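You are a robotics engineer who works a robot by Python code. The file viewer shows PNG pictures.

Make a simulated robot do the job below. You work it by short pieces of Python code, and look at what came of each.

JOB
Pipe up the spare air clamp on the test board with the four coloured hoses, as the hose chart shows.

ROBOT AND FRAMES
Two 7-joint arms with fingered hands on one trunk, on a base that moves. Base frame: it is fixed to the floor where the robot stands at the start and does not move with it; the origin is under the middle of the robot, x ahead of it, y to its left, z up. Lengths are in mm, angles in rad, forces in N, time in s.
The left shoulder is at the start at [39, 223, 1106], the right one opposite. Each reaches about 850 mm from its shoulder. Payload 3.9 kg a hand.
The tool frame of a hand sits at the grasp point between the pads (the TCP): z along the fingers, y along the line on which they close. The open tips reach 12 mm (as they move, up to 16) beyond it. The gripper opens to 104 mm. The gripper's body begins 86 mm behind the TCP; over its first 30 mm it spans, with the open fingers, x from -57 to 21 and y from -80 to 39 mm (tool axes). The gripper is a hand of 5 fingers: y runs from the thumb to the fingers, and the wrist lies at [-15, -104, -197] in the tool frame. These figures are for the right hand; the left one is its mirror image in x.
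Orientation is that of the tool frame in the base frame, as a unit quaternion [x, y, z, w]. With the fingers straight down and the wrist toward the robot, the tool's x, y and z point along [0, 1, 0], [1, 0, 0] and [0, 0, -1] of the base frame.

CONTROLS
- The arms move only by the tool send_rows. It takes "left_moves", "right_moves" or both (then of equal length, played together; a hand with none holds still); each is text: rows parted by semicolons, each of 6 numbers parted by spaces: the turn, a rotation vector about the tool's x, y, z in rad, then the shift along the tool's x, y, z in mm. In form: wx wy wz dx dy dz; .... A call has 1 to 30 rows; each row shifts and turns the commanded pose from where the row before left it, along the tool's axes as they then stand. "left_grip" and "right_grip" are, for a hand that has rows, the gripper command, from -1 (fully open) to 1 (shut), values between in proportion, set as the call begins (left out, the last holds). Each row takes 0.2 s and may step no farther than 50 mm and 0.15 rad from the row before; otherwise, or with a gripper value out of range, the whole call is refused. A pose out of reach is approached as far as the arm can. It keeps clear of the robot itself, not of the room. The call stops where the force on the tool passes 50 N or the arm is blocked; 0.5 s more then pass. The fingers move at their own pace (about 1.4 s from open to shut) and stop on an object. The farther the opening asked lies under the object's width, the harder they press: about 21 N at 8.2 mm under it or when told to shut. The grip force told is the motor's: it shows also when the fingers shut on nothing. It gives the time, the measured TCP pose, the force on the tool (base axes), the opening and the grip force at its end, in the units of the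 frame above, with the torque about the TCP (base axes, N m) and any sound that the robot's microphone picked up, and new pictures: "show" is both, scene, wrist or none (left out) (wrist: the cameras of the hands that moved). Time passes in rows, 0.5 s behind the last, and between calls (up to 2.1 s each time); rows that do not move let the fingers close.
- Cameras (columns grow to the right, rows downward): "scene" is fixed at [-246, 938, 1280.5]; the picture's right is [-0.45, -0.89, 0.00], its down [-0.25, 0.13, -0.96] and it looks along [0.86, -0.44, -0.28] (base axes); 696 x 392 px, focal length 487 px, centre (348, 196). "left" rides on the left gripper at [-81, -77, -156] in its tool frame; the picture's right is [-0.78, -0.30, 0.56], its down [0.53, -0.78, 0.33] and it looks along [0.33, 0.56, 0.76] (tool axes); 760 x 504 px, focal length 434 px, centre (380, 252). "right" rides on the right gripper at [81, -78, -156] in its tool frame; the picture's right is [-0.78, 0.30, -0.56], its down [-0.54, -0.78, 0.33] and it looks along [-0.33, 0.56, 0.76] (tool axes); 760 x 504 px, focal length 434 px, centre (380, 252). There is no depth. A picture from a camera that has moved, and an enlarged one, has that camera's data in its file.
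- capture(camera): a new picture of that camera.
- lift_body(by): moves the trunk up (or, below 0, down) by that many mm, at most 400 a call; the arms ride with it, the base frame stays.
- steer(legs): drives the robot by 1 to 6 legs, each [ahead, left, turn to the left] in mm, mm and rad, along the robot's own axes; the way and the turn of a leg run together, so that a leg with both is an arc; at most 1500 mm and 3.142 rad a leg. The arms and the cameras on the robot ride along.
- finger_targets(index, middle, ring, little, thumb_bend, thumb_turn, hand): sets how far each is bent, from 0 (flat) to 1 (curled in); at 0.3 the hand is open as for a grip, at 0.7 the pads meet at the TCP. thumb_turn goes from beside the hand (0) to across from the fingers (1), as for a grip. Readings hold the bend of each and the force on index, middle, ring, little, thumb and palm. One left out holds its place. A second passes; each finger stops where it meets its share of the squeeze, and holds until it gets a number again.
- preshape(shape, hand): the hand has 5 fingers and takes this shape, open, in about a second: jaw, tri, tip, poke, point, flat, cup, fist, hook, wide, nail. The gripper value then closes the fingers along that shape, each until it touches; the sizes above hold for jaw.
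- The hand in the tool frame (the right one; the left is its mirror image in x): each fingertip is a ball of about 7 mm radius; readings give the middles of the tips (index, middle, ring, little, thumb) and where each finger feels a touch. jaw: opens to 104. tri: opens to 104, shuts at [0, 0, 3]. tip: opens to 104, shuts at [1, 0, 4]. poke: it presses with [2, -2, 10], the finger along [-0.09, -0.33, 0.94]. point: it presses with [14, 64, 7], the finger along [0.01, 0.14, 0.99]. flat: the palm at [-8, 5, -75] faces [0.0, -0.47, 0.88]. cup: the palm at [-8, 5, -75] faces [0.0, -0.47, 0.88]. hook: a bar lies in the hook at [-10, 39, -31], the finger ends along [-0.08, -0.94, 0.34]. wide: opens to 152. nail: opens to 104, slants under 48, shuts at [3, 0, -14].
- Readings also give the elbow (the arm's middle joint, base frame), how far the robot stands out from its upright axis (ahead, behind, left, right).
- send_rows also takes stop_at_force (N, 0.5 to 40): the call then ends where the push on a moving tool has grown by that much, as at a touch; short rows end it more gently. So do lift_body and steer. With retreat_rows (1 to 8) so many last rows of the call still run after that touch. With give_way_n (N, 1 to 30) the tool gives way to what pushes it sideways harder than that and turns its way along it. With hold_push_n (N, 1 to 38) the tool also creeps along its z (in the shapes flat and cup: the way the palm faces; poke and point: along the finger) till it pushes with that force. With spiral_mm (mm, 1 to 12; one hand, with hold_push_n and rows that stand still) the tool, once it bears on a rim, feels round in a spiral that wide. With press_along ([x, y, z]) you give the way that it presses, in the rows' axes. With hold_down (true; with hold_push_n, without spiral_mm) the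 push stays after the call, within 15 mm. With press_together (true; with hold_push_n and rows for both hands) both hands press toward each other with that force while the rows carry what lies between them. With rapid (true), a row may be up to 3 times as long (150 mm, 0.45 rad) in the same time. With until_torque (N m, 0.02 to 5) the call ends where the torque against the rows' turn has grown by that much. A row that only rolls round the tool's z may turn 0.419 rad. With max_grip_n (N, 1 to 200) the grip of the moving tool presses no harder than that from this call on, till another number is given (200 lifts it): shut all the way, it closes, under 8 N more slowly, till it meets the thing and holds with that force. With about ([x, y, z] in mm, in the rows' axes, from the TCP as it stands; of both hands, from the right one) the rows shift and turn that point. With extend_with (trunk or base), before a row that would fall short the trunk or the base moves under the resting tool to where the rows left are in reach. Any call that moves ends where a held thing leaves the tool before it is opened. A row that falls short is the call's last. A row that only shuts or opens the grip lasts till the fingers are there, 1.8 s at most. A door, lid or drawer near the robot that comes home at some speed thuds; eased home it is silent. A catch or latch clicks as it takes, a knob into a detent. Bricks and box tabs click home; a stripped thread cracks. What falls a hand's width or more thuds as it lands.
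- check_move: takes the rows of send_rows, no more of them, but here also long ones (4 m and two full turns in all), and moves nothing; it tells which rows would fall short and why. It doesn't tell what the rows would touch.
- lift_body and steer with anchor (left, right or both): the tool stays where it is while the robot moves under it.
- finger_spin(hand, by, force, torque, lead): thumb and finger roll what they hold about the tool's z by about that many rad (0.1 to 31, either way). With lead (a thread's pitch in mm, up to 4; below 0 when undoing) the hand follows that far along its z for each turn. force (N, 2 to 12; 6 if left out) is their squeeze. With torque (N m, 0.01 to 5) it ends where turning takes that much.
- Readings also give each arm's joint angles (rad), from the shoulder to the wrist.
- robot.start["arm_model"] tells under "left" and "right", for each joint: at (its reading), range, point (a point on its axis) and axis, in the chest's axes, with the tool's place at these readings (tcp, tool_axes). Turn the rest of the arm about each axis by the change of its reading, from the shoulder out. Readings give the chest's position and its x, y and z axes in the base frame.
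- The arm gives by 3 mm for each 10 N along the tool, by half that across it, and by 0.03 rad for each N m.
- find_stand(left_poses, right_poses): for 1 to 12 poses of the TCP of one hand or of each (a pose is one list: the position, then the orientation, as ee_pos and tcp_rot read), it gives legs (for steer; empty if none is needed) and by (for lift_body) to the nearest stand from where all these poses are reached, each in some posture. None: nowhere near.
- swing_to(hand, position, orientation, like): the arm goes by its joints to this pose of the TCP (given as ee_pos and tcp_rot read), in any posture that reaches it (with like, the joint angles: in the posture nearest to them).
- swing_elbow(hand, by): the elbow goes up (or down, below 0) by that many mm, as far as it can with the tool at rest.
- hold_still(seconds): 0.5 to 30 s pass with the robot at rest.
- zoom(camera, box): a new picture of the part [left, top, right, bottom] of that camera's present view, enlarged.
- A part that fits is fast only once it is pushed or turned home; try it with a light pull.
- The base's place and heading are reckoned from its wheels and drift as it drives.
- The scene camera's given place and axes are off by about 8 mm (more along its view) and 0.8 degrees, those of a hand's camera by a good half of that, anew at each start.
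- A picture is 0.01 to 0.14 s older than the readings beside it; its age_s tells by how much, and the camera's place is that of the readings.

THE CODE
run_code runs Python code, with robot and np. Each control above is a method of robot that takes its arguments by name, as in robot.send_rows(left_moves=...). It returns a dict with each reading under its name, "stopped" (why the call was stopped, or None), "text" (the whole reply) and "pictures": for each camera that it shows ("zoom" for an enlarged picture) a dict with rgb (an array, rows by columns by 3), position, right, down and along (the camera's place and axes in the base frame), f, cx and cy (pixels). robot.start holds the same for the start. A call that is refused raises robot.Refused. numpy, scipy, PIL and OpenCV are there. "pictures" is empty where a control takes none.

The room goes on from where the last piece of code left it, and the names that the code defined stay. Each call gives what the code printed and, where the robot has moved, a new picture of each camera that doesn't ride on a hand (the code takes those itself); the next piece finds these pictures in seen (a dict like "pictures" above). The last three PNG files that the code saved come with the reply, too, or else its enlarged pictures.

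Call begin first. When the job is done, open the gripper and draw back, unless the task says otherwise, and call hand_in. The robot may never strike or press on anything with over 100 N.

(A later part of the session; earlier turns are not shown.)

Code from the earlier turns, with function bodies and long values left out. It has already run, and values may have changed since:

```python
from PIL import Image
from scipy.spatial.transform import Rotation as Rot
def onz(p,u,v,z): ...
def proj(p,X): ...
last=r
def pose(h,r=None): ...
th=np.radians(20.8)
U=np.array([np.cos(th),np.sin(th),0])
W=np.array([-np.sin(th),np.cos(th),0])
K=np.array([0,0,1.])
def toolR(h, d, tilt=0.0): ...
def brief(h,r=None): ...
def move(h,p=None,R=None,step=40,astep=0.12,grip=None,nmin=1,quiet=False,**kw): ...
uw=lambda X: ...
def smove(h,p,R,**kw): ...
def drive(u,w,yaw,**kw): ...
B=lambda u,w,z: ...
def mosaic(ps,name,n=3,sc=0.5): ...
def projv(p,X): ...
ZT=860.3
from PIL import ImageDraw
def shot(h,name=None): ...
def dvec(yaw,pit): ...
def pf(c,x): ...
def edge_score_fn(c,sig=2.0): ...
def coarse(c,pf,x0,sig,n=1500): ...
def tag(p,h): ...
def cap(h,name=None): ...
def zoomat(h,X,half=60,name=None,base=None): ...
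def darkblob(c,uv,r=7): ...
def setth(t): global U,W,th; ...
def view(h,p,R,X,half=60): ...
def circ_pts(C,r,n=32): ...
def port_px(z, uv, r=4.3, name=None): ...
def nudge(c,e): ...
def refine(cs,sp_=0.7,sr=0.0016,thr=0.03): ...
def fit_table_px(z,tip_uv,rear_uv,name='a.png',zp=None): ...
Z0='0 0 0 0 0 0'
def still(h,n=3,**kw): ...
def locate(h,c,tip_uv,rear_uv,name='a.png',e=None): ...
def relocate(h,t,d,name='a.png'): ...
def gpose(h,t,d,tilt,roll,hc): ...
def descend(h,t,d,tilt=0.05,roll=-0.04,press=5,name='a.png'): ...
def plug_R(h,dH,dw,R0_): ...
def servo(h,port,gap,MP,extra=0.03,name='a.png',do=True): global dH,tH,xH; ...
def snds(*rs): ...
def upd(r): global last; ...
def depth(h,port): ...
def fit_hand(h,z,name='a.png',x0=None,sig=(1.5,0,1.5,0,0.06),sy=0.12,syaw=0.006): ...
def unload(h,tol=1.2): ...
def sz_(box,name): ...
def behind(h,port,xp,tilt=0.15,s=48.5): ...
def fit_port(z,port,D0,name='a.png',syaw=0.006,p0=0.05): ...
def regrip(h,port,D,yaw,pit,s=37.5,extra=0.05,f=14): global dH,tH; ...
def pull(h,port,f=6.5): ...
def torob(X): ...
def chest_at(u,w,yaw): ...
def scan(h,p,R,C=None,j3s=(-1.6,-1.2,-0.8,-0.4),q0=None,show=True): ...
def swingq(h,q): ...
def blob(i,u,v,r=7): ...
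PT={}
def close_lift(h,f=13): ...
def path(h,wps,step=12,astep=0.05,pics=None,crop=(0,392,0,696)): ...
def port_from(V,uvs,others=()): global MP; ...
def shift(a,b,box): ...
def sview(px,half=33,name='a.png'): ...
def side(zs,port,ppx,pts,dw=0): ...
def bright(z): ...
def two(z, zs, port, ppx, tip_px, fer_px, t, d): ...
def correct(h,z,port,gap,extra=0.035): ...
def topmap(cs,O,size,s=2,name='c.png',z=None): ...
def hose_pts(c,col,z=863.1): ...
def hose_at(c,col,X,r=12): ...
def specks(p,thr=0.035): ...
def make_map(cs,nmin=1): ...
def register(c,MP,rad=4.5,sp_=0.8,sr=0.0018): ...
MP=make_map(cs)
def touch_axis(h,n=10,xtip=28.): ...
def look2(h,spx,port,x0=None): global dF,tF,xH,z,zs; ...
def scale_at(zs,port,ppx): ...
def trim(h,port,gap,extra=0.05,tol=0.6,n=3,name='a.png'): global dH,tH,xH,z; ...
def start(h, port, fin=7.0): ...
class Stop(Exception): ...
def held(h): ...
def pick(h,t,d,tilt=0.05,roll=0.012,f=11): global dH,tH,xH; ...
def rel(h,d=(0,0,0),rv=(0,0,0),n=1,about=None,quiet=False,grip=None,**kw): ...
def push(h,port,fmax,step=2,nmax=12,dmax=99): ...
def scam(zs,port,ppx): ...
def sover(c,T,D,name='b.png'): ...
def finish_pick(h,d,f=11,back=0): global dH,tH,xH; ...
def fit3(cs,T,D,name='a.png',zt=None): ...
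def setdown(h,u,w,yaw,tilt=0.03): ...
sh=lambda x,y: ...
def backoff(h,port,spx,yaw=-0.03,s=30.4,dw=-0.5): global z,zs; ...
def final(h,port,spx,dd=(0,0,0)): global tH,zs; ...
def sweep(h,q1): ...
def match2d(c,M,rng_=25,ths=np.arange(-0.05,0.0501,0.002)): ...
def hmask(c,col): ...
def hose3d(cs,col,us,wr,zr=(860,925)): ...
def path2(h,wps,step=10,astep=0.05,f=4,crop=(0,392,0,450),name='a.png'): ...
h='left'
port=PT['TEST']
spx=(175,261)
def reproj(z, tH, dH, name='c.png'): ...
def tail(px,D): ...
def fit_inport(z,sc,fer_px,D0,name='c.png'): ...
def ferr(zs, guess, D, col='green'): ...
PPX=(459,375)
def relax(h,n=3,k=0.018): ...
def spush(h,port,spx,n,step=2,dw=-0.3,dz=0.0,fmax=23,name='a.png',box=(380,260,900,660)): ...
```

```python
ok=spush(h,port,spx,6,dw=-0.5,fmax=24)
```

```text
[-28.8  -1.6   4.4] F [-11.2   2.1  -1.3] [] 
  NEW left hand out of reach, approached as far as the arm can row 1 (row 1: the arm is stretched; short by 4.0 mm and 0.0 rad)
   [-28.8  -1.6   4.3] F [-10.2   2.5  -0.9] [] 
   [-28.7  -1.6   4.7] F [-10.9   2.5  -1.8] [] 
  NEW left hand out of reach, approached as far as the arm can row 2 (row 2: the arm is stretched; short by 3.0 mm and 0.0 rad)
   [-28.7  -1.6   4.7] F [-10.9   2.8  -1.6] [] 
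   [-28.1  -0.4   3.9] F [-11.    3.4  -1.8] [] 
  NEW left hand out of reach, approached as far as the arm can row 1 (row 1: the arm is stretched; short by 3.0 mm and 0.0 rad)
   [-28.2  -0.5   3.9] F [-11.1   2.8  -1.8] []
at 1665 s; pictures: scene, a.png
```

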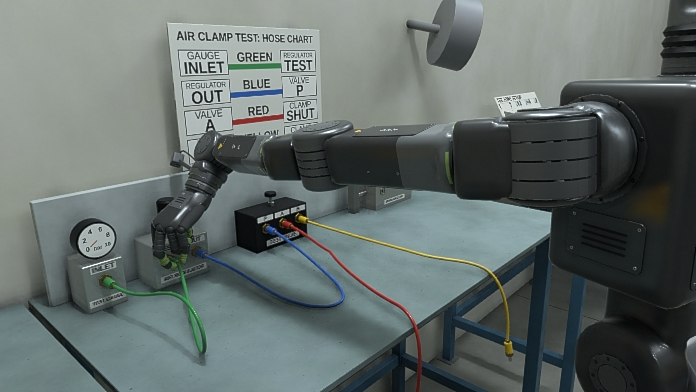

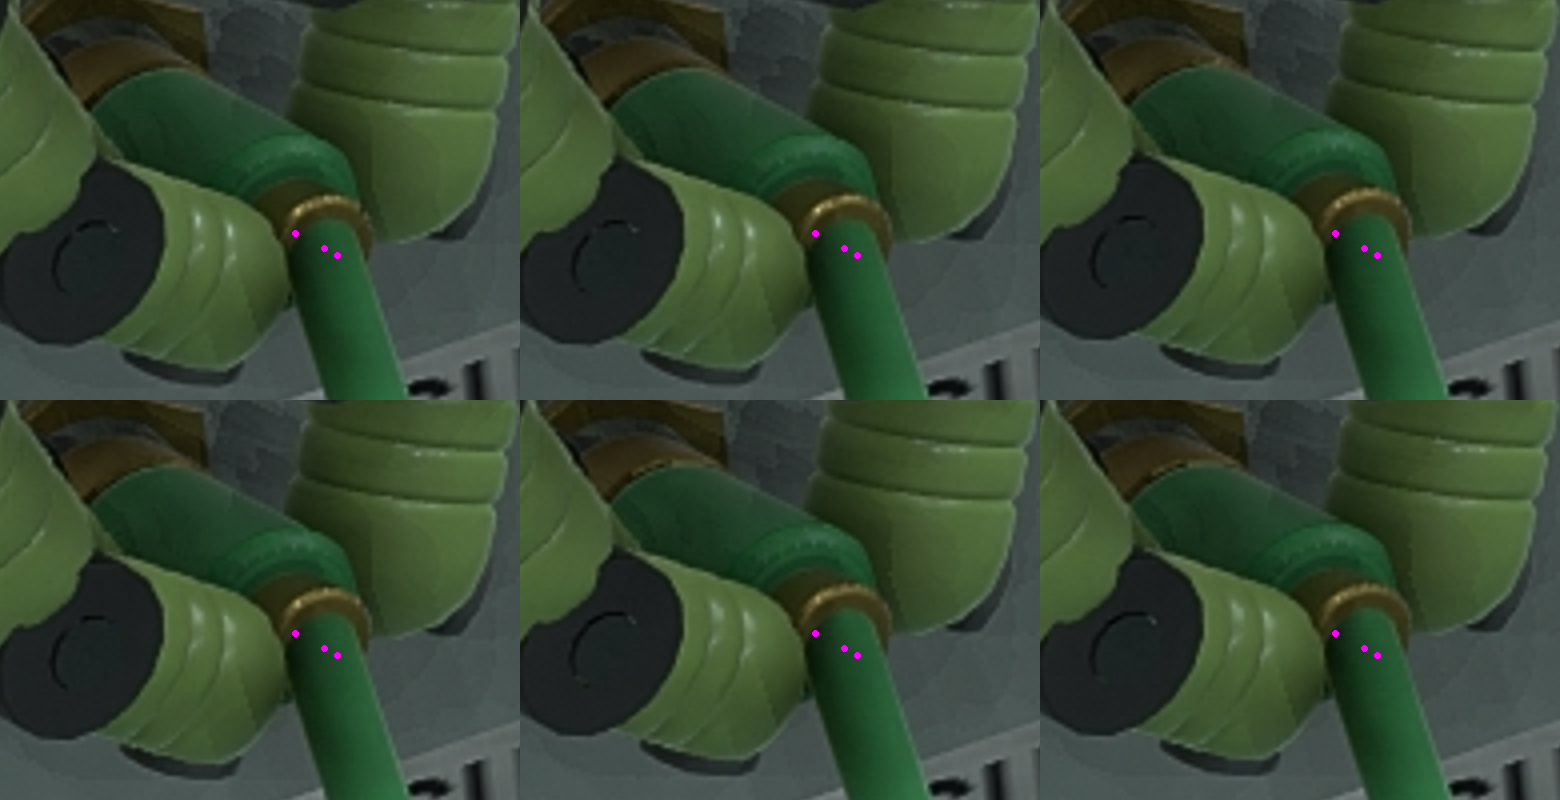

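```python
unload(h);still(h,4,grip=0.58);zs=sview(spx,name='a.png')
p,R=pose(h);move(h,p+K*22-U*6,R,step=5,quiet=True);move(h,p+K*60-U*60,toolR(h,dvec(0,0),0.09),step=12,quiet=True)
zs=sview(spx,name='b.png')
r=upd(robot.lift_body(by=-90,anchor='left'));brief(h);print(uw(np.array(last['chest position'])),last['chest axes'],uw(pose(h)[0]))
scan(h,port-U*15+K*2,toolR(h,dvec(0.1,0),0.09),j3s=(-1.4,),q0=last['left_joint angles'])
```

```text
unloaded [-1.4  2.5 -1.8] [926.214 551.172 919.7  ]
left t 1668.9 pos [927.2 549.5 920.7] Fm [-0.5  0.6 -0.8] w 23.8 ff [0.0, 0.0, 0.0, 0.0, 0.0] None 
left t 1674.2 pos [618.4, 817.3, 983.0] F [-0.3, -0.2, -0.2] w 23.8 g 0.1 ff [0.1, 0.0, 0.0, 0.1, 0.0, 0.1] q [1.918, 0.993, -1.63, 1.302, 1.047, -2.012, 2.065] stop: None
[ 204.319  231.6   1091.4  ] [[0.9926, 0.0145, -0.1204], [-0.0147, 0.9999, -0.0006], [0.1204, 0.0023, 0.9927]] [865.027 549.66  983.   ]
0 [ 1.67  0.71 -1.4   0.72  0.8  -1.84  1.92] margin 0.17 elbow [ 628.  527. 1086.]
at 1674 s; pictures: scene, a.png, b.png
```

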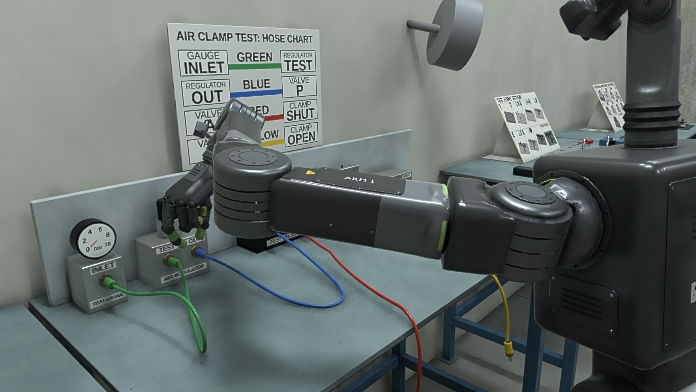

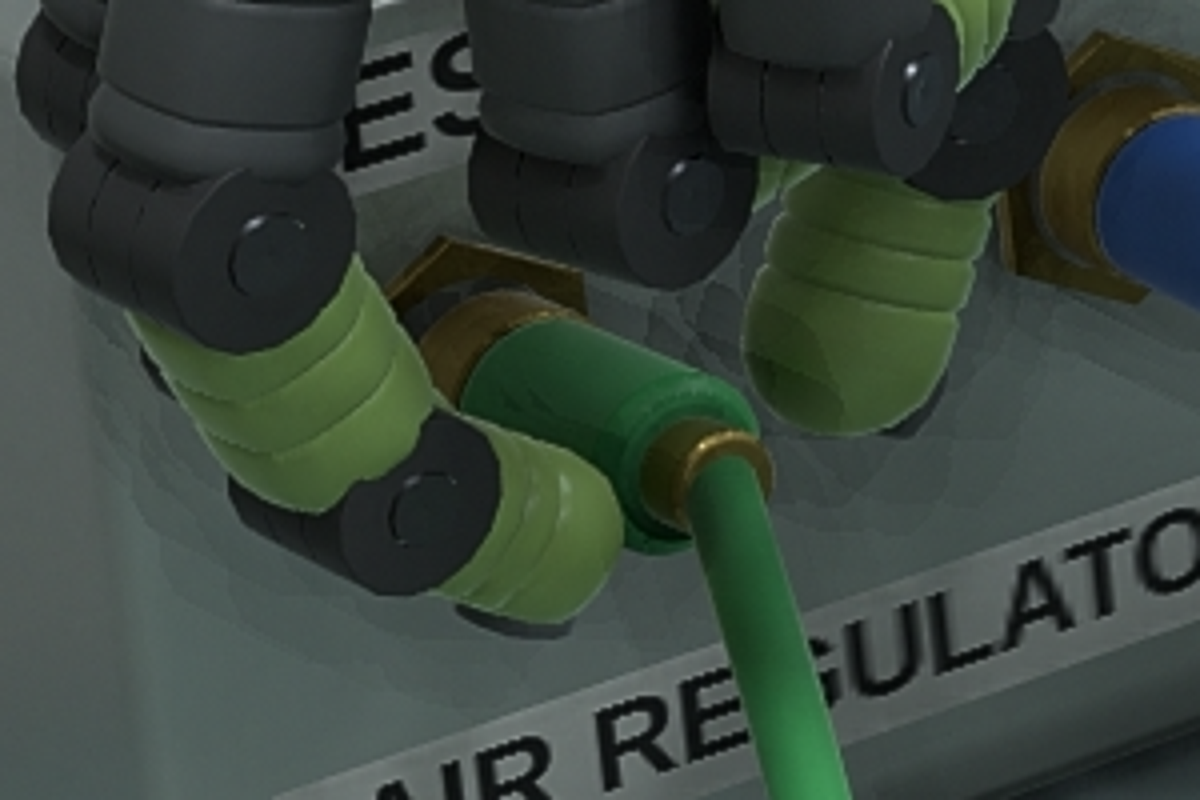

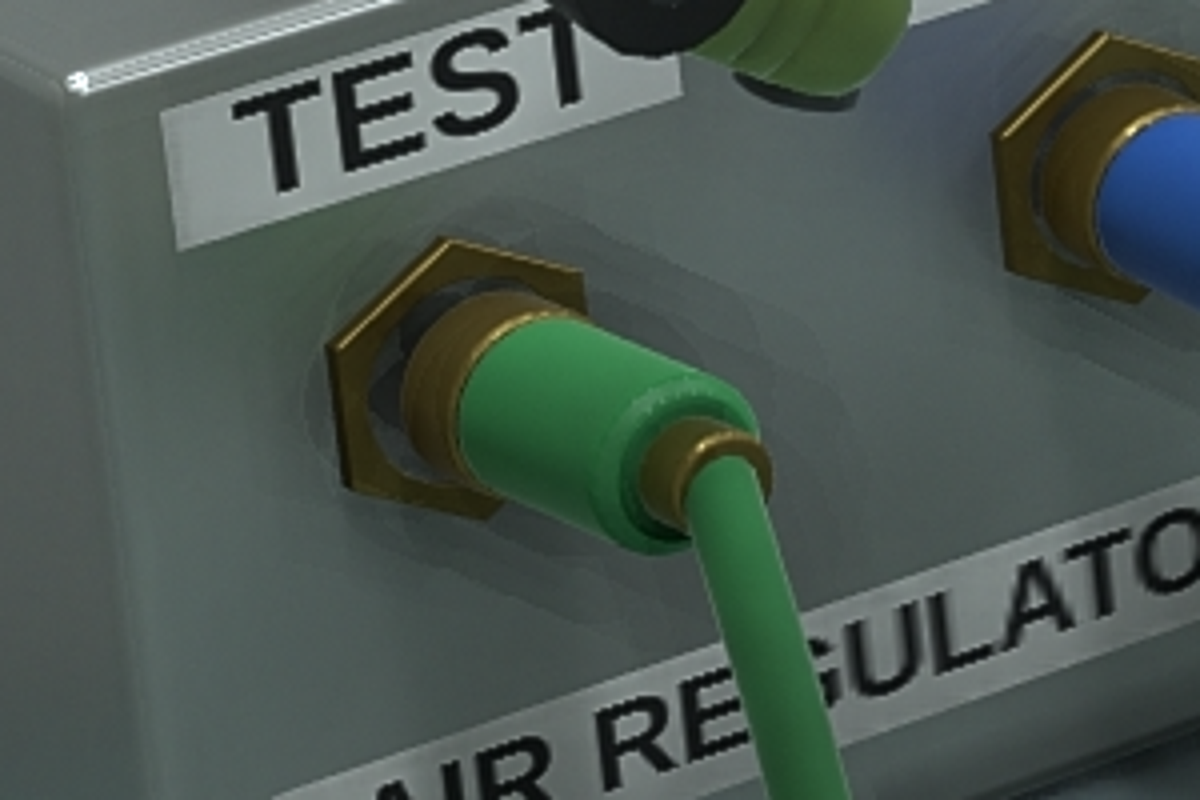

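```python
r=upd(robot.steer(legs=[[0,0,-0.2]],anchor='left'));print(r['stopped'],last['robot x, y, heading']);brief(h)
smove(h,port-U*60+K*45,toolR(h,dvec(-0.3,0),0.09),step=10,astep=0.06,quiet=True);upd(robot.hold_still(seconds=0.6))
c=shot(h,'a.png');print(match2d(c,MP));e=register(c,MP)
scan(h,port-U*12+K*2,toolR(h,dvec(0.1,0),0.09),j3s=(-1.4,),q0=last['left_joint angles'])
```

```text
None [104.5, 291.0, -0.191]
left t 1676.4 pos [621.1, 815.8, 981.1] F [0.1, -1.3, 0.4] w 23.8 g 0.1 ff [0.0, 0.0, 0.1, 0.1, 0.0, 0.1] q [2.197, 1.319, -1.934, 1.484, 1.087, -2.021, 2.11] stop: None
((np.int64(15), np.float64(0.004000000000000045), array([-3.237,  2.78 ]), 45), array([639.769, 828.519]))
reg 15 of 55 [-3.2  2.7  0.3  0.5 -0.5  4.2] med 0.13
0 [ 1.63  1.1  -1.4   1.    0.86 -1.89  2.01] margin 0.11 elbow [ 640.  555. 1087.]
at 1679 s; pictures: scene, a.png
```

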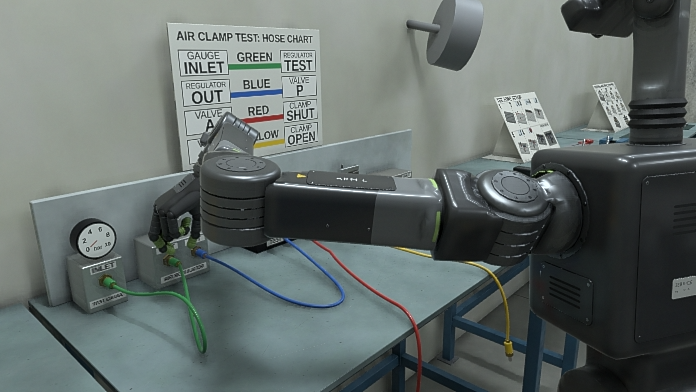

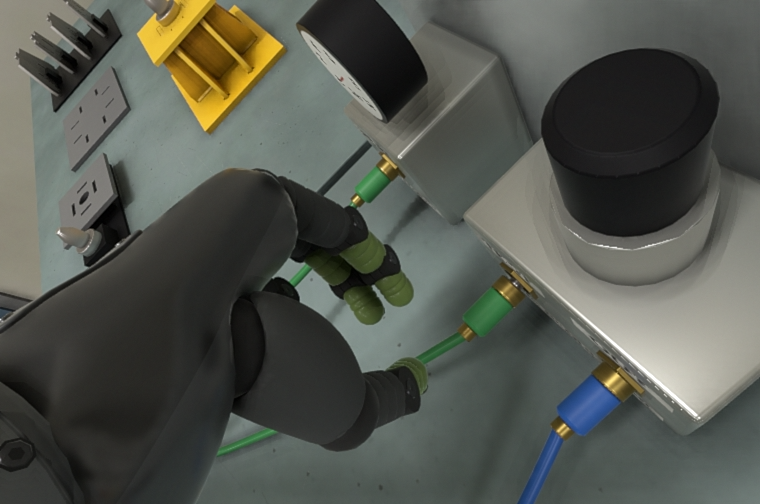

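```python
def carry(c,e):
    global MP
    Rn=Rot.from_rotvec([0,0,-e[5]]).as_matrix();t_=np.array([e[0],e[1],0]);f=lambda X:(X-c['tp']-t_)@Rn.T+c['tp']
    MP=f(MP);setth(th-e[5]);return f
f_=carry(c,e);port=f_(port);PT['TEST']=port;setth(th-0.006);print(uw(port),th)
Rg=toolR(h,dvec(0.07,0),0.09)
smove(h,port-U*30+K*22-W*1.5,Rg,step=8,astep=0.06,quiet=True);smove(h,port-U*30+K*4.5-W*1.5,Rg,step=4,quiet=True,stop_at_force=3);upd(robot.hold_still(seconds=0.6))
zs=sview(spx,name='b.png');sc=scam(zs,port,PPX)
c=shot(h);e=register(c,MP);z=nudge(zoomat(h,pose(h)[0]+U*8,65,None,c),e);print(uw(z['tp']-port))
T,D=fit_inport(z,sc,np.array([729,480]),8.3);brief(h)
```

```text
[951.84  558.353 914.9  ] 0.3468082320437125
reg 12 of 35 [ 1.  -1.   0.8  0.4  0.4 -0.1] med 0.07
[-29.035  -1.495   4.058]
D,yaw,pit [ 8.101  0.04  -0.053 -0.178 -0.263] start [ 8.3    0.058 -0.043 -0.     0.   ]
left t 1683.0 pos [677.3, 836.4, 919.4] F [0.2, 0.2, 0.8] w 23.8 g 0.0 ff [0.0, 0.0, 0.1, 0.1, 0.1, 0.0] q [1.963, 1.147, -1.941, 1.138, 1.133, -1.798, 2.121] stop: None
at 1683 s; pictures: scene, b.png, c.png
```

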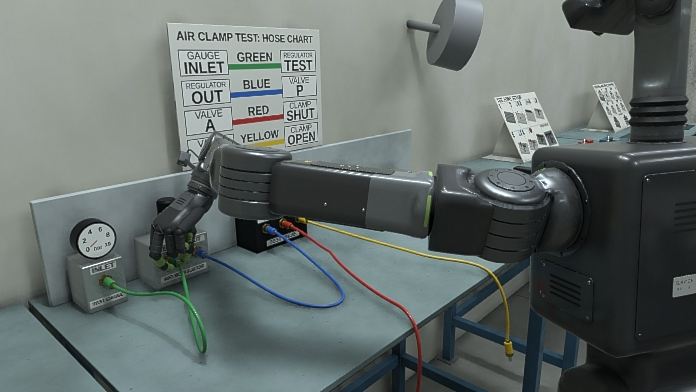

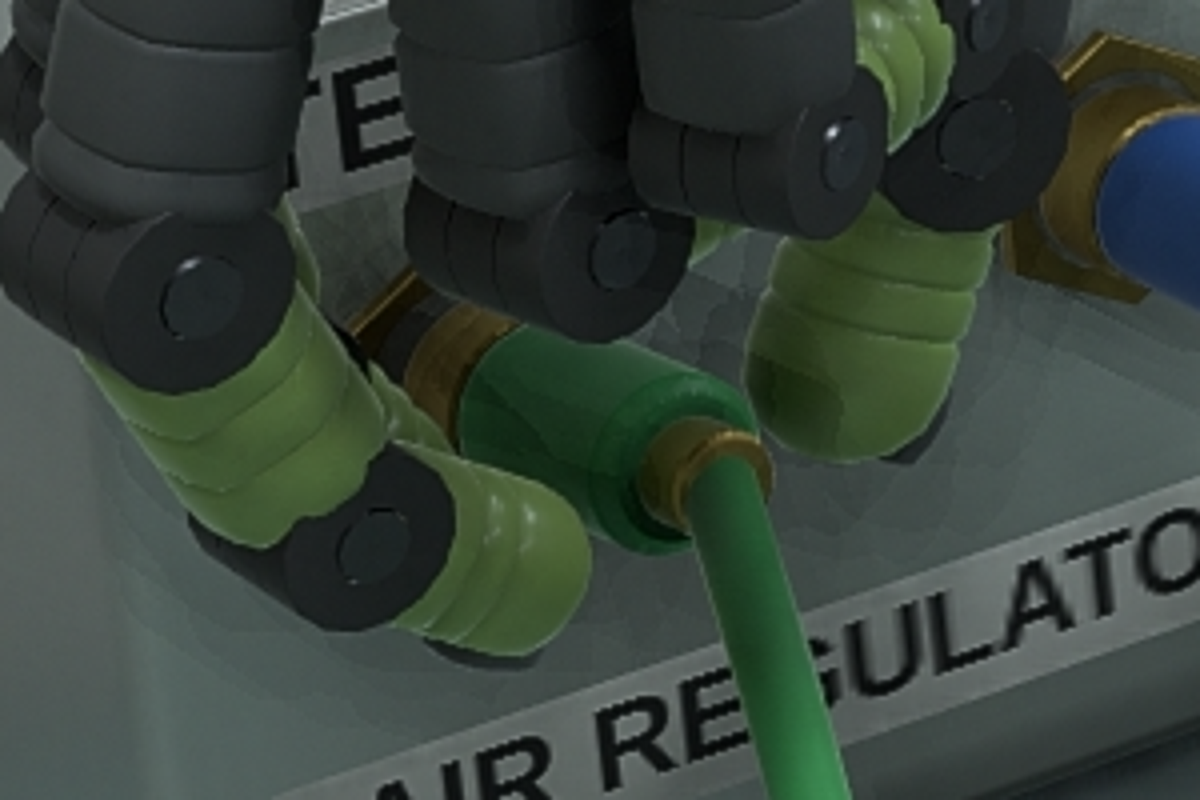

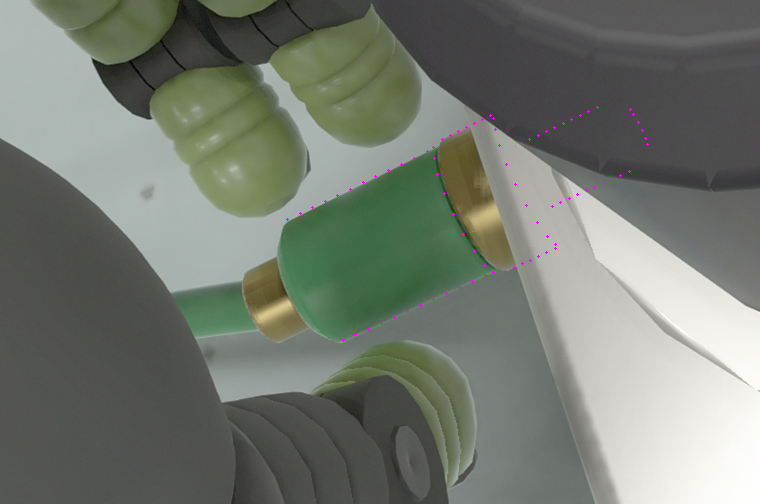

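```python
rel(h,-U*0.7+K*0.2,n=2,quiet=True)
still(h,6,grip=1,max_grip_n=12);rel(h,-K*1.3+W*0.6,n=2,quiet=True);still(h,5,grip=1,max_grip_n=200);print(last['left_fingertips'])
ok=spush(h,port,spx,6,dw=-0.25,fmax=24)
```

```text
left t 1685.4 pos [921.2 556.9 919.5] Fm [-0.5  0.5 -0.2] w 9.4 ff [5.5, 5.2, 0.0, 0.0, 9.8] [[-8.4, 5.8, 4.3], [5.5, 5.1, 4.2], None, None, [0.2, -8.5, 2.9]] 
left t 1687.1 pos [920.5 558.6 918.3] Fm [-1.8  1.7  0.6] w 6.2 ff [11.3, 11.1, 0.0, 0.0, 19.9] [[-10.2, 6.1, 4.0], [5.0, 5.4, 3.7], None, None, [-1.2, -7.5, 2.8]] 
[[-10.9, 10.9, 4.3], [6.9, 9.0, 4.2], [24.8, -3.9, -65.8], [37.2, -5.7, -70.9], [0.2, -12.8, 2.9]]
   [-28.2   0.8   3.3] F [-2.3  1.8 -0.6] [] 
   [-28.7  -0.8   3.6] F [-4.8  1.4 -0.2] [] 
   [-27.2   0.5   3.7] F [-8.   0.9  0.7] [] 
   [-26.4  -0.3   4. ] F [-10.5   1.9   0.4] [] 
   [-26.5  -1.    2.5] F [-13.7   2.6   1.1] [] 
   [-24.9   0.5   3.5] F [-16.3   3.2   0.6] []
at 1694 s; pictures: scene, a.png
```

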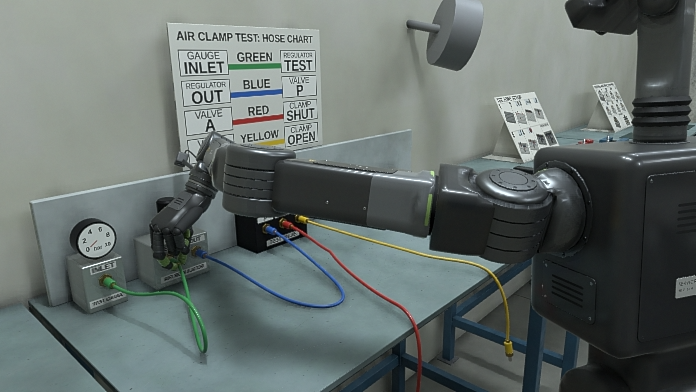

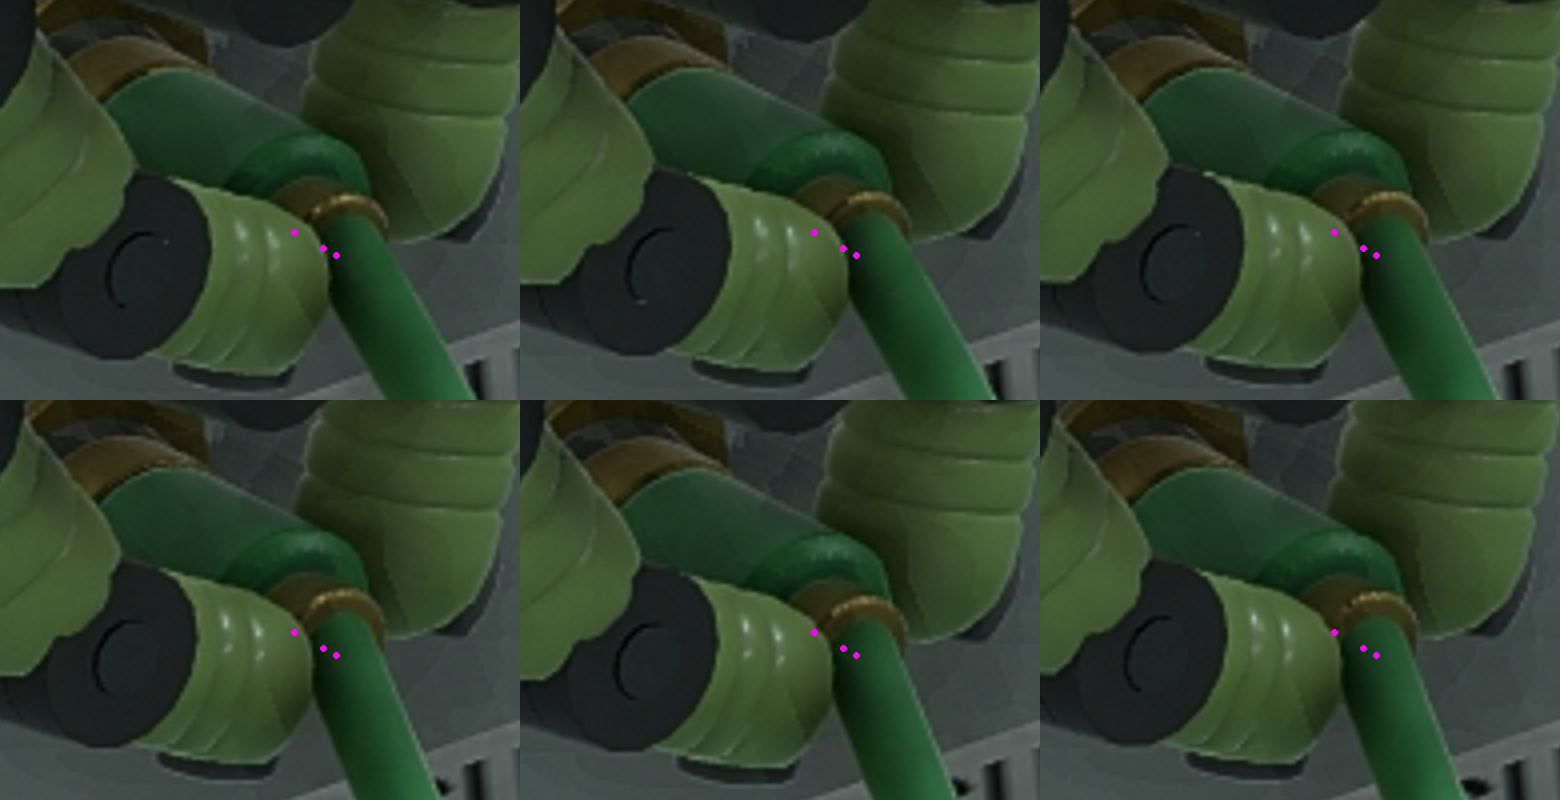

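```python
ok=spush(h,port,spx,5,dw=0.0,dz=-0.15,fmax=26);print(ok,last['left_touch'])
```

```text
NEW heard snap
   [-21.7  -0.5   4.2] F [-14.5   2.9   1.4] ['heard: snap'] 
True [[-8.6, 6.0, 3.7], [12.1, 5.6, 4.7], None, None, [4.2, -7.8, 2.8]]
at 1695 s; pictures: scene, a.png
```

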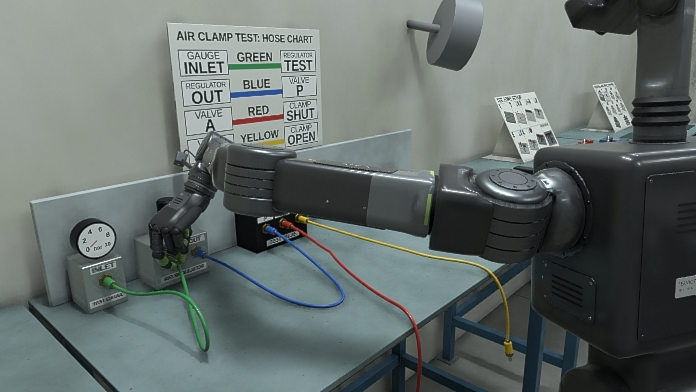

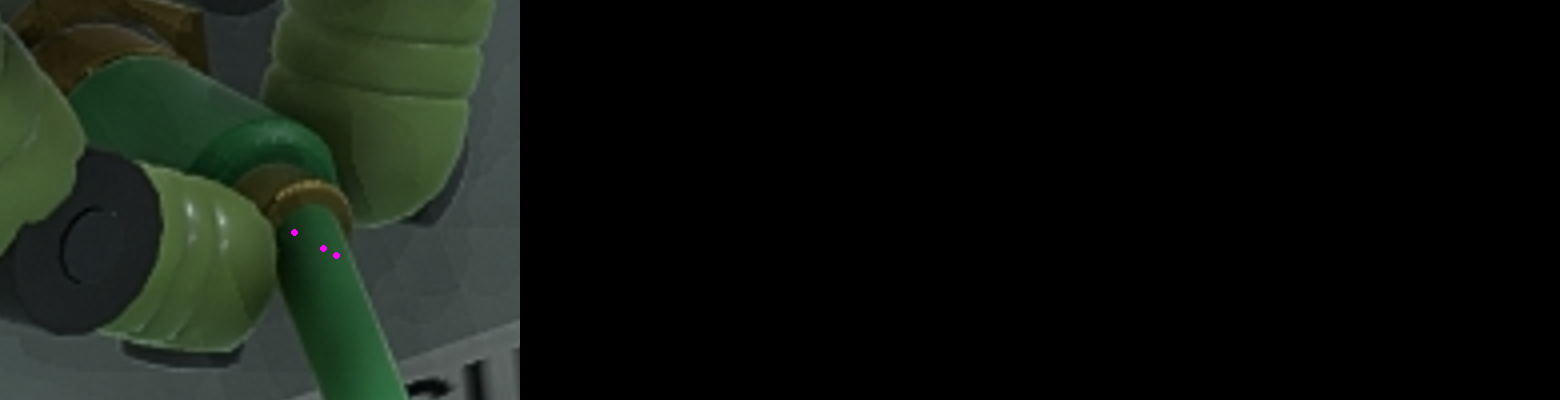

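```python
p,R=pose(h);tH=R.T@(port+U*13-p)
unload(h);pull(h,port);unload(h);still(h,4,grip=0.58);p,R=pose(h)
move(h,p+K*25-U*5,R,step=6,quiet=True);move(h,p+K*70-U*70,toolR(h,dvec(-0.3,0),0.2),step=15,grip=0.5,quiet=True)
r=upd(robot.lift_body(by=90));brief(h)
zs=sview(spx,name='b.png')
smove(h,B(780,640,1080),toolR(h,dvec(-0.7,0),0.1),step=20,astep=0.08);upd(robot.hold_still(seconds=0.6));c=shot(h,'a.png')
```

```text
unloaded [-1.2  3.5  0.6] [929.303 557.739 918.5  ]
  pull depth 11.0 [0.9 3.1 2.1] []
  pull depth 10.5 [3.4 3.2 0.6] []
  pull depth 10.5 [7.7 3.7 0.9] []
unloaded [-0.9  3.6  0.5] [923.022 558.307 917.2  ]
left t 1709.1 pos [922.6 558.  917. ] Fm [0.1 0.3 0.1] w 24.2 ff [0.0, 0.0, 0.0, 0.1, 0.0] None 
left t 1714.1 pos [613.5, 812.5, 1076.2] F [-0.7, -0.4, 0.1] w 27.4 g 0.0 ff [0.0, 0.0, 0.1, 0.0, 0.0, 0.0] q [1.281, 1.407, -0.935, 1.662, 0.827, -1.953, 1.848] stop: None
left t 1716.0 pos [515.2, 869.1, 1080.1] F [-0.5, 0.6, -0.3] w 27.4 g 0.1 ff [0.1, 0.1, 0.1, 0.0, 0.0, 0.0] q [1.227, 1.885, -1.009, 1.878, 1.11, -1.539, 1.443] stop: None
at 1717 s; pictures: scene, b.png, a.png
```

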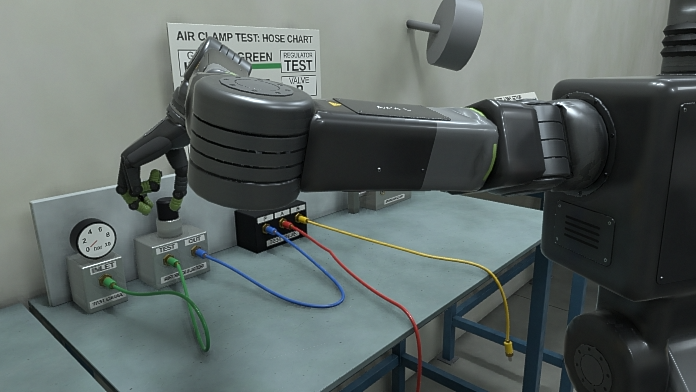

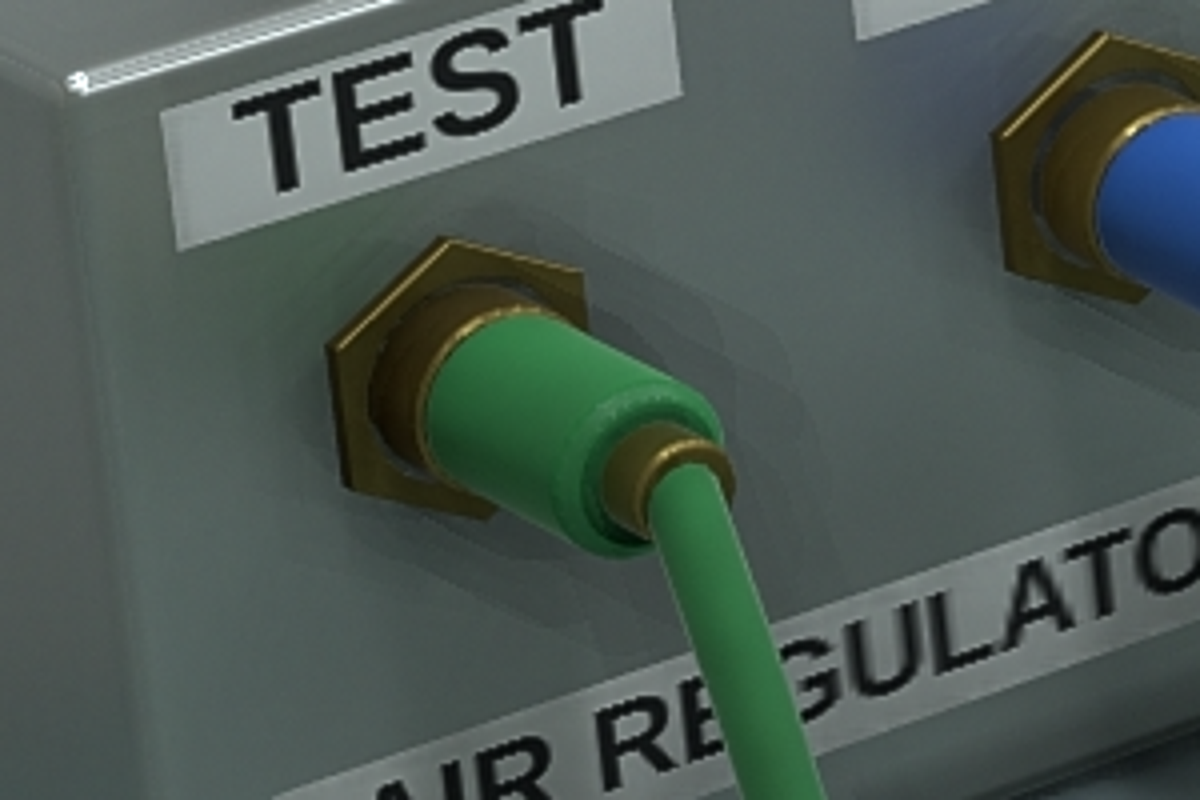

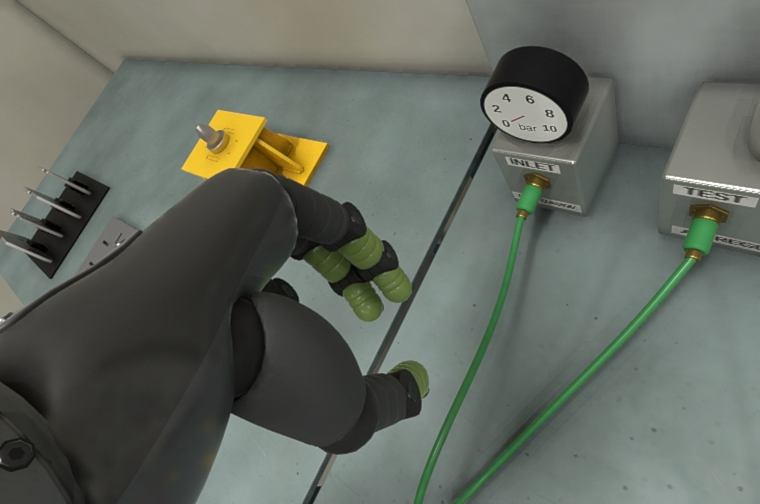

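```python
smove(h,B(720,450,1090),toolR(h,dvec(-0.5,0),0.2),step=25,astep=0.08)
q0=[1.2,1.3,-1.3,1.8,1.0,-1.7,2.0]
PS={'Y1':(570,95,875,0.3,0.1),'Y2':(740,-60,1110,0.75,0.3),'Y3':(770,-80,875,0.75,0),'R1':(540,375,870,-0.2,0),'R2':(790,70,1220,0.7,0.4)}
for bs in ((130,-250,-0.1),(130,-350,-0.1),(150,-400,-0.25),(130,-150,-0.1),(100,-250,0.1)):
    print(bs)
    for k,P_ in PS.items():
        o=scan(h,B(*P_[:3]),toolR(h,dvec(P_[3],0),P_[4]),C=chest_at(*bs),j3s=(-1.5,),q0=q0,show=False)
        print('   ',k,[(x[0].round(2),round(x[2],2)) for x in o])
```

```text
left t 1720.4 pos [524.4, 665.8, 1089.8] F [-0.4, -0.4, -0.9] w 27.4 g 0.0 ff [0.0, 0.0, 0.2, 0.0, 0.0, 0.0] q [-0.024, 2.03, 0.176, 2.229, 1.407, -1.688, 2.368] stop: None
(130, -250, -0.1)
    Y1 [(array([ 1.27,  1.01, -1.5 ,  1.83,  1.04, -1.99,  2.79]), np.float64(0.02))]
    Y2 [(array([ 1.77,  0.11, -1.5 ,  0.53,  1.03, -2.27,  2.71]), np.float64(-0.26))]
    Y3 []
    R1 [(array([ 1.17,  1.57, -1.5 ,  1.58,  0.88, -1.23,  1.73]), np.float64(0.78))]
    R2 []
(130, -350, -0.1)
    Y1 [(array([ 1.26,  1.21, -1.5 ,  1.76,  0.97, -1.83,  2.56]), np.float64(0.17))]
    Y2 [(array([ 1.76,  0.37, -1.5 ,  0.74,  1.  , -2.25,  2.64]), np.float64(-0.24))]
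    Y3 []
    R1 [(array([ 1.16,  1.52, -1.5 ,  1.2 ,  1.01, -1.02,  1.43]), np.float64(0.99))]
    R2 []
(150, -400, -0.25)
    Y1 [(array([ 1.16,  1.58, -1.5 ,  1.87,  0.99, -1.68,  2.53]), np.float64(0.33))]
    Y2 [(array([ 1.77,  0.81, -1.5 ,  1.16,  1.08, -2.34,  2.76]), np.float64(-0.33))]
    Y3 [(array([ 1.4 ,  0.53, -1.5 ,  0.5 ,  1.14, -1.93,  2.5 ]), np.float64(0.08))]
    R1 [(array([ 0.87,  1.73, -1.5 ,  1.08,  1.29, -0.75,  1.33]), np.float64(0.84))]
    R2 [(array([ 1.97,  0.69, -1.5 ,  0.52,  0.62, -2.05,  2.1 ]), np.float64(-0.05))]
(130, -150, -0.1)
    Y1 [(array([ 1.28,  0.76, -1.5 ,  1.8 ,  1.13, -2.1 ,  3.01]), np.float64(-0.1))]
    Y2 []
    Y3 []
    R1 [(array([ 1.18,  1.5 , -1.5 ,  1.84,  0.82, -1.46,  1.97]), np.float64(0.55))]
    R2 []
(100, -250, 0.1)
    Y1 [(array([ 1.32,  0.66, -1.5 ,  1.51,  0.95, -1.97,  2.6 ]), np.float64(0.03))]
    Y2 []
    Y3 []
    R1 [(array([ 1.29,  1.15, -1.5 ,  1.31,  0.84, -1.3 ,  1.6 ]), np.float64(0.71))]
    R2 []
at 1720 s; pictures: scene
```

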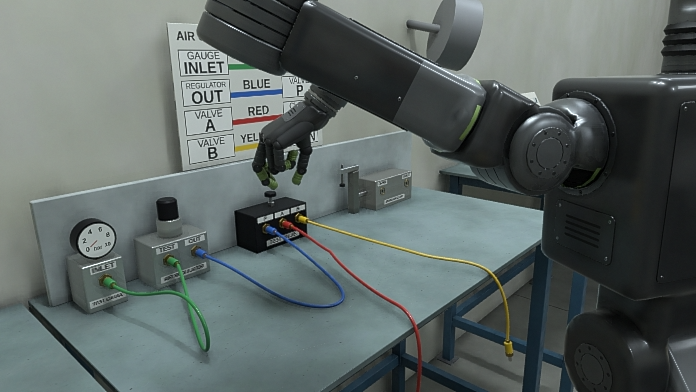

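```python
PS={'Y1':(570,95,875,0.3,0.1),'Y2':(740,-60,1110,0.5,0.4),'Y3':(770,-80,875,0.55,0),'R1':(540,375,870,-0.2,0),'R2':(790,70,1220,0.5,0.5),'OPEN':(945,-110,917,0.1,0.09),'SHUT':(945,-230,917,0.1,0.09),'pick':(700,-250,872,-2.0,0.05)}
for bs in ((195,-430,-0.35),(200,-450,-0.5),(200,-350,-0.5)):
    print(bs)
    for k,P_ in PS.items():
        o=scan(h,B(*P_[:3]),toolR(h,dvec(P_[3],0),P_[4]),C=chest_at(*bs),j3s=(-1.5,),q0=q0,show=False)
        print('   ',k,[(x[0].round(2),round(x[2],2)) for x in o])
```

```text
(195, -430, -0.35)
    Y1 [(array([ 0.97,  1.88, -1.5 ,  2.  ,  1.01, -1.46,  2.57]), np.float64(0.43))]
    Y2 [(array([ 1.8 ,  1.25, -1.5 ,  1.73,  1.04, -2.33,  2.73]), np.float64(-0.32))]
    Y3 [(array([ 1.33,  1.02, -1.5 ,  1.21,  1.19, -1.94,  2.64]), np.float64(0.06))]
    R1 [(array([ 0.13,  1.86, -1.5 ,  1.05,  2.13, -0.28,  1.02]), np.float64(0.7))]
    R2 [(array([ 2.04,  1.24, -1.5 ,  1.29,  0.64, -2.16,  2.14]), np.float64(-0.15))]
    OPEN []
    SHUT []
    pick [(array([ 1.16,  1.45, -1.5 ,  2.09,  0.88, -0.76,  0.86]), np.float64(0.43))]
(200, -450, -0.5)
    Y1 [(array([ 0.59,  2.11, -1.5 ,  2.01,  1.1 , -1.09,  2.68]), np.float64(0.32))]
    Y2 [(array([ 1.85,  1.53, -1.5 ,  1.85,  0.99, -2.36,  2.66]), np.float64(-0.35))]
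    Y3 [(array([ 1.27,  1.32, -1.5 ,  1.37,  1.25, -1.89,  2.67]), np.float64(0.12))]
    R1 [(array([-0.78,  1.74, -1.5 ,  0.89,  1.23,  0.44,  2.65]), np.float64(0.35))]
    R2 [(array([ 2.16,  1.49, -1.5 ,  1.38,  0.5 , -2.2 ,  2.  ]), np.float64(-0.19))]
    OPEN [(array([ 1.44,  0.89, -1.5 ,  0.65,  0.92, -1.62,  1.98]), np.float64(0.39))]
    SHUT [(array([ 1.45,  0.68, -1.5 ,  0.62,  0.93, -1.73,  2.12]), np.float64(0.27))]
    pick [(array([ 1.04,  1.74, -1.5 ,  2.18,  0.83, -0.6 ,  0.94]), np.float64(0.34))]
(200, -350, -0.5)
    Y1 [(array([ 0.83,  1.99, -1.5 ,  2.23,  1.05, -1.46,  2.86]), np.float64(0.14))]
    Y2 [(array([ 1.82,  1.3 , -1.5 ,  1.87,  1.23, -2.45,  3.02]), np.float64(-0.45))]
    Y3 [(array([ 1.3 ,  1.14, -1.5 ,  1.41,  1.32, -1.98,  2.88]), np.float64(0.03))]
    R1 []
    R2 [(array([ 2.09,  1.37, -1.5 ,  1.53,  0.67, -2.38,  2.27]), np.float64(-0.38))]
    OPEN [(array([ 1.45,  0.73, -1.5 ,  0.65,  0.93, -1.72,  2.11]), np.float64(0.29))]
    SHUT [(array([ 1.48,  0.31, -1.5 ,  0.17,  0.91, -1.69,  2.06]), np.float64(0.13))]
    pick [(array([ 1.13,  1.45, -1.5 ,  2.22,  0.69, -0.9 ,  1.17]), np.float64(0.3))]
at 1720 s; pictures: none, as the robot has not moved
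```

```python
drive(150,230,-0.55);drive(150,-430,-0.4);drive(195,-430,-0.4)
print(uw(pose(h)[0]));brief(h)
o=scan(h,B(760,-200,1120),toolR(h,dvec(-0.6,0),0.45),j3s=(-1.4,),q0=q0);sweep(h,o[0][0])
```

```text
base [149. 226.   0.] -0.535 None [359.0, 369.0, 596.0, 504.0]
base [ 155. -419.    0.] -0.391 None [359.0, 369.0, 596.0, 504.0]
base [ 196. -431.    0.] -0.394 None [357.0, 369.0, 596.0, 504.0]
[ 684.909 -145.247 1090.9  ]
left t 1728.0 pos [693.5, 96.2, 1090.9] F [0.2, 0.8, 0.0] w 27.4 g 0.0 ff [0.0, 0.1, 0.0, 0.0, 0.0, 0.1] q [-0.021, 2.028, 0.175, 2.229, 1.405, -1.689, 2.365] stop: None
0 [ 1.79  1.38 -1.4   2.14  1.01 -1.81  2.09] margin 0.2 elbow [ 491.   30. 1203.]
   [ 683. -147. 1093.] elbow [ 435.   26. 1331.] wrist [ 596. -226. 1283.]
   [ 685. -111. 1093.] elbow [ 408.   54. 1297.] wrist [ 596. -184. 1284.]
   [ 691.  -99. 1082.] elbow [ 400.   70. 1256.] wrist [ 597. -159. 1277.]
   [ 703. -109. 1073.] elbow [ 409.   73. 1219.] wrist [ 603. -155. 1268.]
   [ 721. -135. 1073.] elbow [ 433.   65. 1194.] wrist [ 612. -169. 1265.]
   [ 741. -169. 1088.] elbow [ 463.   50. 1188.] wrist [ 618. -197. 1273.]
   [ 760. -200. 1120.] elbow [ 491.   30. 1203.] wrist [ 619. -230. 1291.]
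at 1728 s; pictures: scene
```

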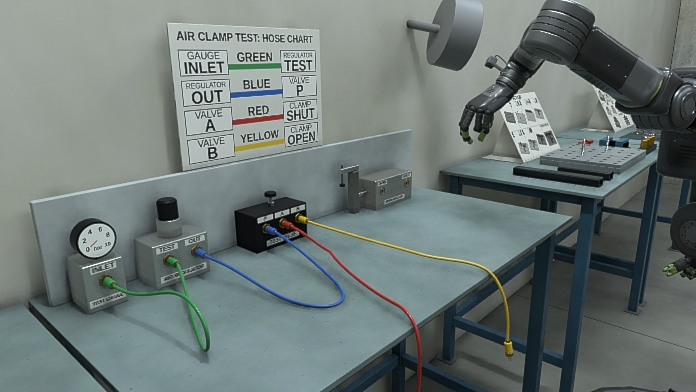

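```python
swingq(h,o[0][0])
upd(robot.preshape(shape='nail',hand=h));still(h,4,grip=0.55)
cs=[]
for u,w,z_,yaw in ((780,-60,1020,-0.6),(650,100,985,-0.1),(560,85,945,0.1),(570,170,965,-0.25)):
    if smove(h,B(u,w,z_),toolR(h,dvec(yaw,0),0.1),step=20,astep=0.08,quiet=True) is None: continue
    upd(robot.hold_still(seconds=0.7));cs.append(shot(h))
brief(h);mosaic(cs,'a.png',n=2,sc=0.9)
```

```text
left t 1732.1 pos [782.8, 69.9, 1119.6] F [0.0, -0.2, -1.4] w 27.4 g 0.1 ff [0.0, 0.0, 0.1, 0.1, 0.0, 0.0] q [1.607, 1.372, -1.204, 2.145, 0.984, -1.848, 2.082] stop: None
[ 760. -200. 1120.]
left t 1735.6 pos [ 759.7 -199.2 1120.4] Fm [0.1 0.  0. ] w 23.4 ff [0.0, 0.1, 0.0, 0.0, 0.0] None 
left t 1746.5 pos [478.3, 352.5, 965.1] F [0.8, -0.7, 0.3] w 23.4 g 0.2 ff [0.0, 0.0, 0.0, 0.1, 0.0, 0.1] q [1.384, 2.295, -1.597, 2.0, 0.953, -1.213, 1.651] stop: None
at 1746 s; pictures: scene, a.png
```

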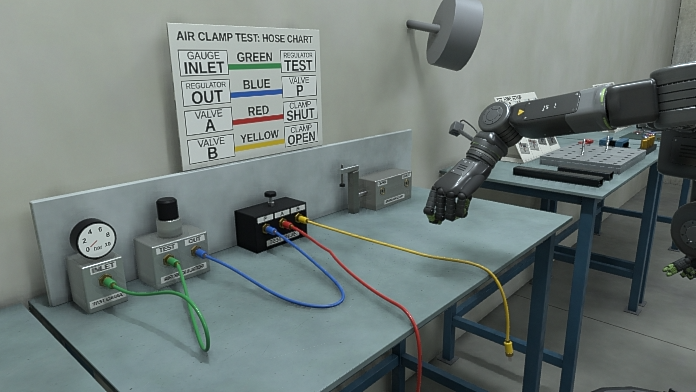

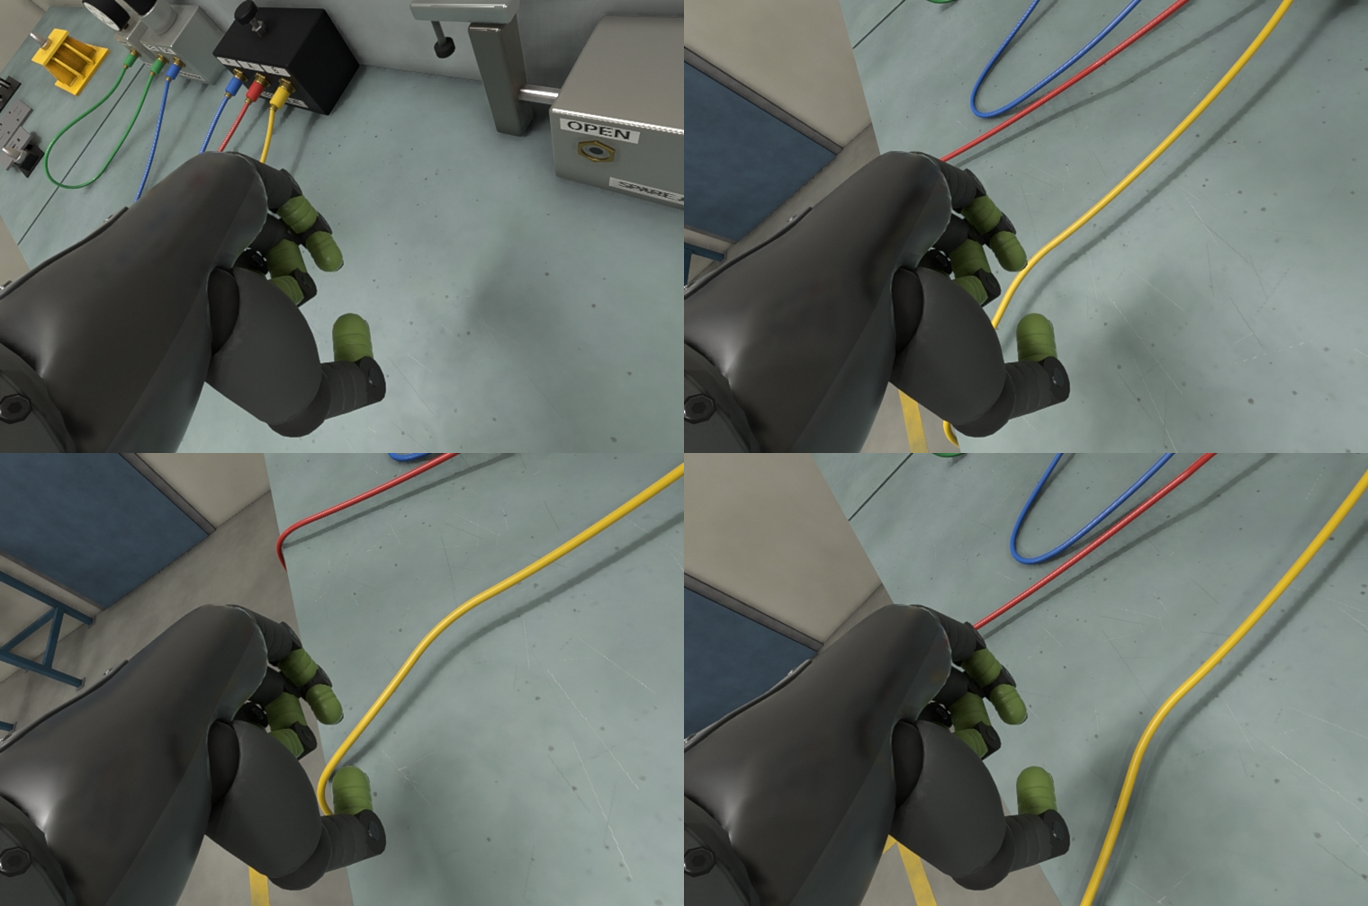

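```python
print('OPEN',uw(onz(cs[0],596/.9,151/.9,914.9)),'Bjunc',uw(onz(cs[0],274/.9,108/.9,914.9)))
e1=onz(cs[2],266/.9,(460-453)/.9,ZT);e2=onz(cs[2],353/.9,(900-453)/.9,ZT);print('edge',uw(e1),uw(e2),-((e1-e2)@U)/((e1-e2)@W))
H=hose3d(cs[1:],'yellow',[520,540,560,580,600,630,660,700],(60,190))
```

```text
OPEN [ 950.39  -100.757  914.9  ] Bjunc [915.334 226.822 914.9  ]
edge [499.295 556.458 860.3  ] [501.36   33.035 860.3  ] 0.003945381670056739
[520.  124.8 868. ] [-24.7   2.7   1.6]
[540.  130.4 878. ] [-41.    2.9   3.1]
[560. 140. 882.] [-19.1   2.9   2.9]
[580.  153.6 880. ] [2.6 2.3 3. ]
[600.  166.  881.2] [2.7 2.3 2.9]
[630.  176.8 884.4] [2.7 2.5 3.1]
[660.  180.  885.2] [2.2 2.5 3.1]
[700.  183.2 886.4] [2.5 2.6 3. ]
at 1746 s; pictures: none, as the robot has not moved
```

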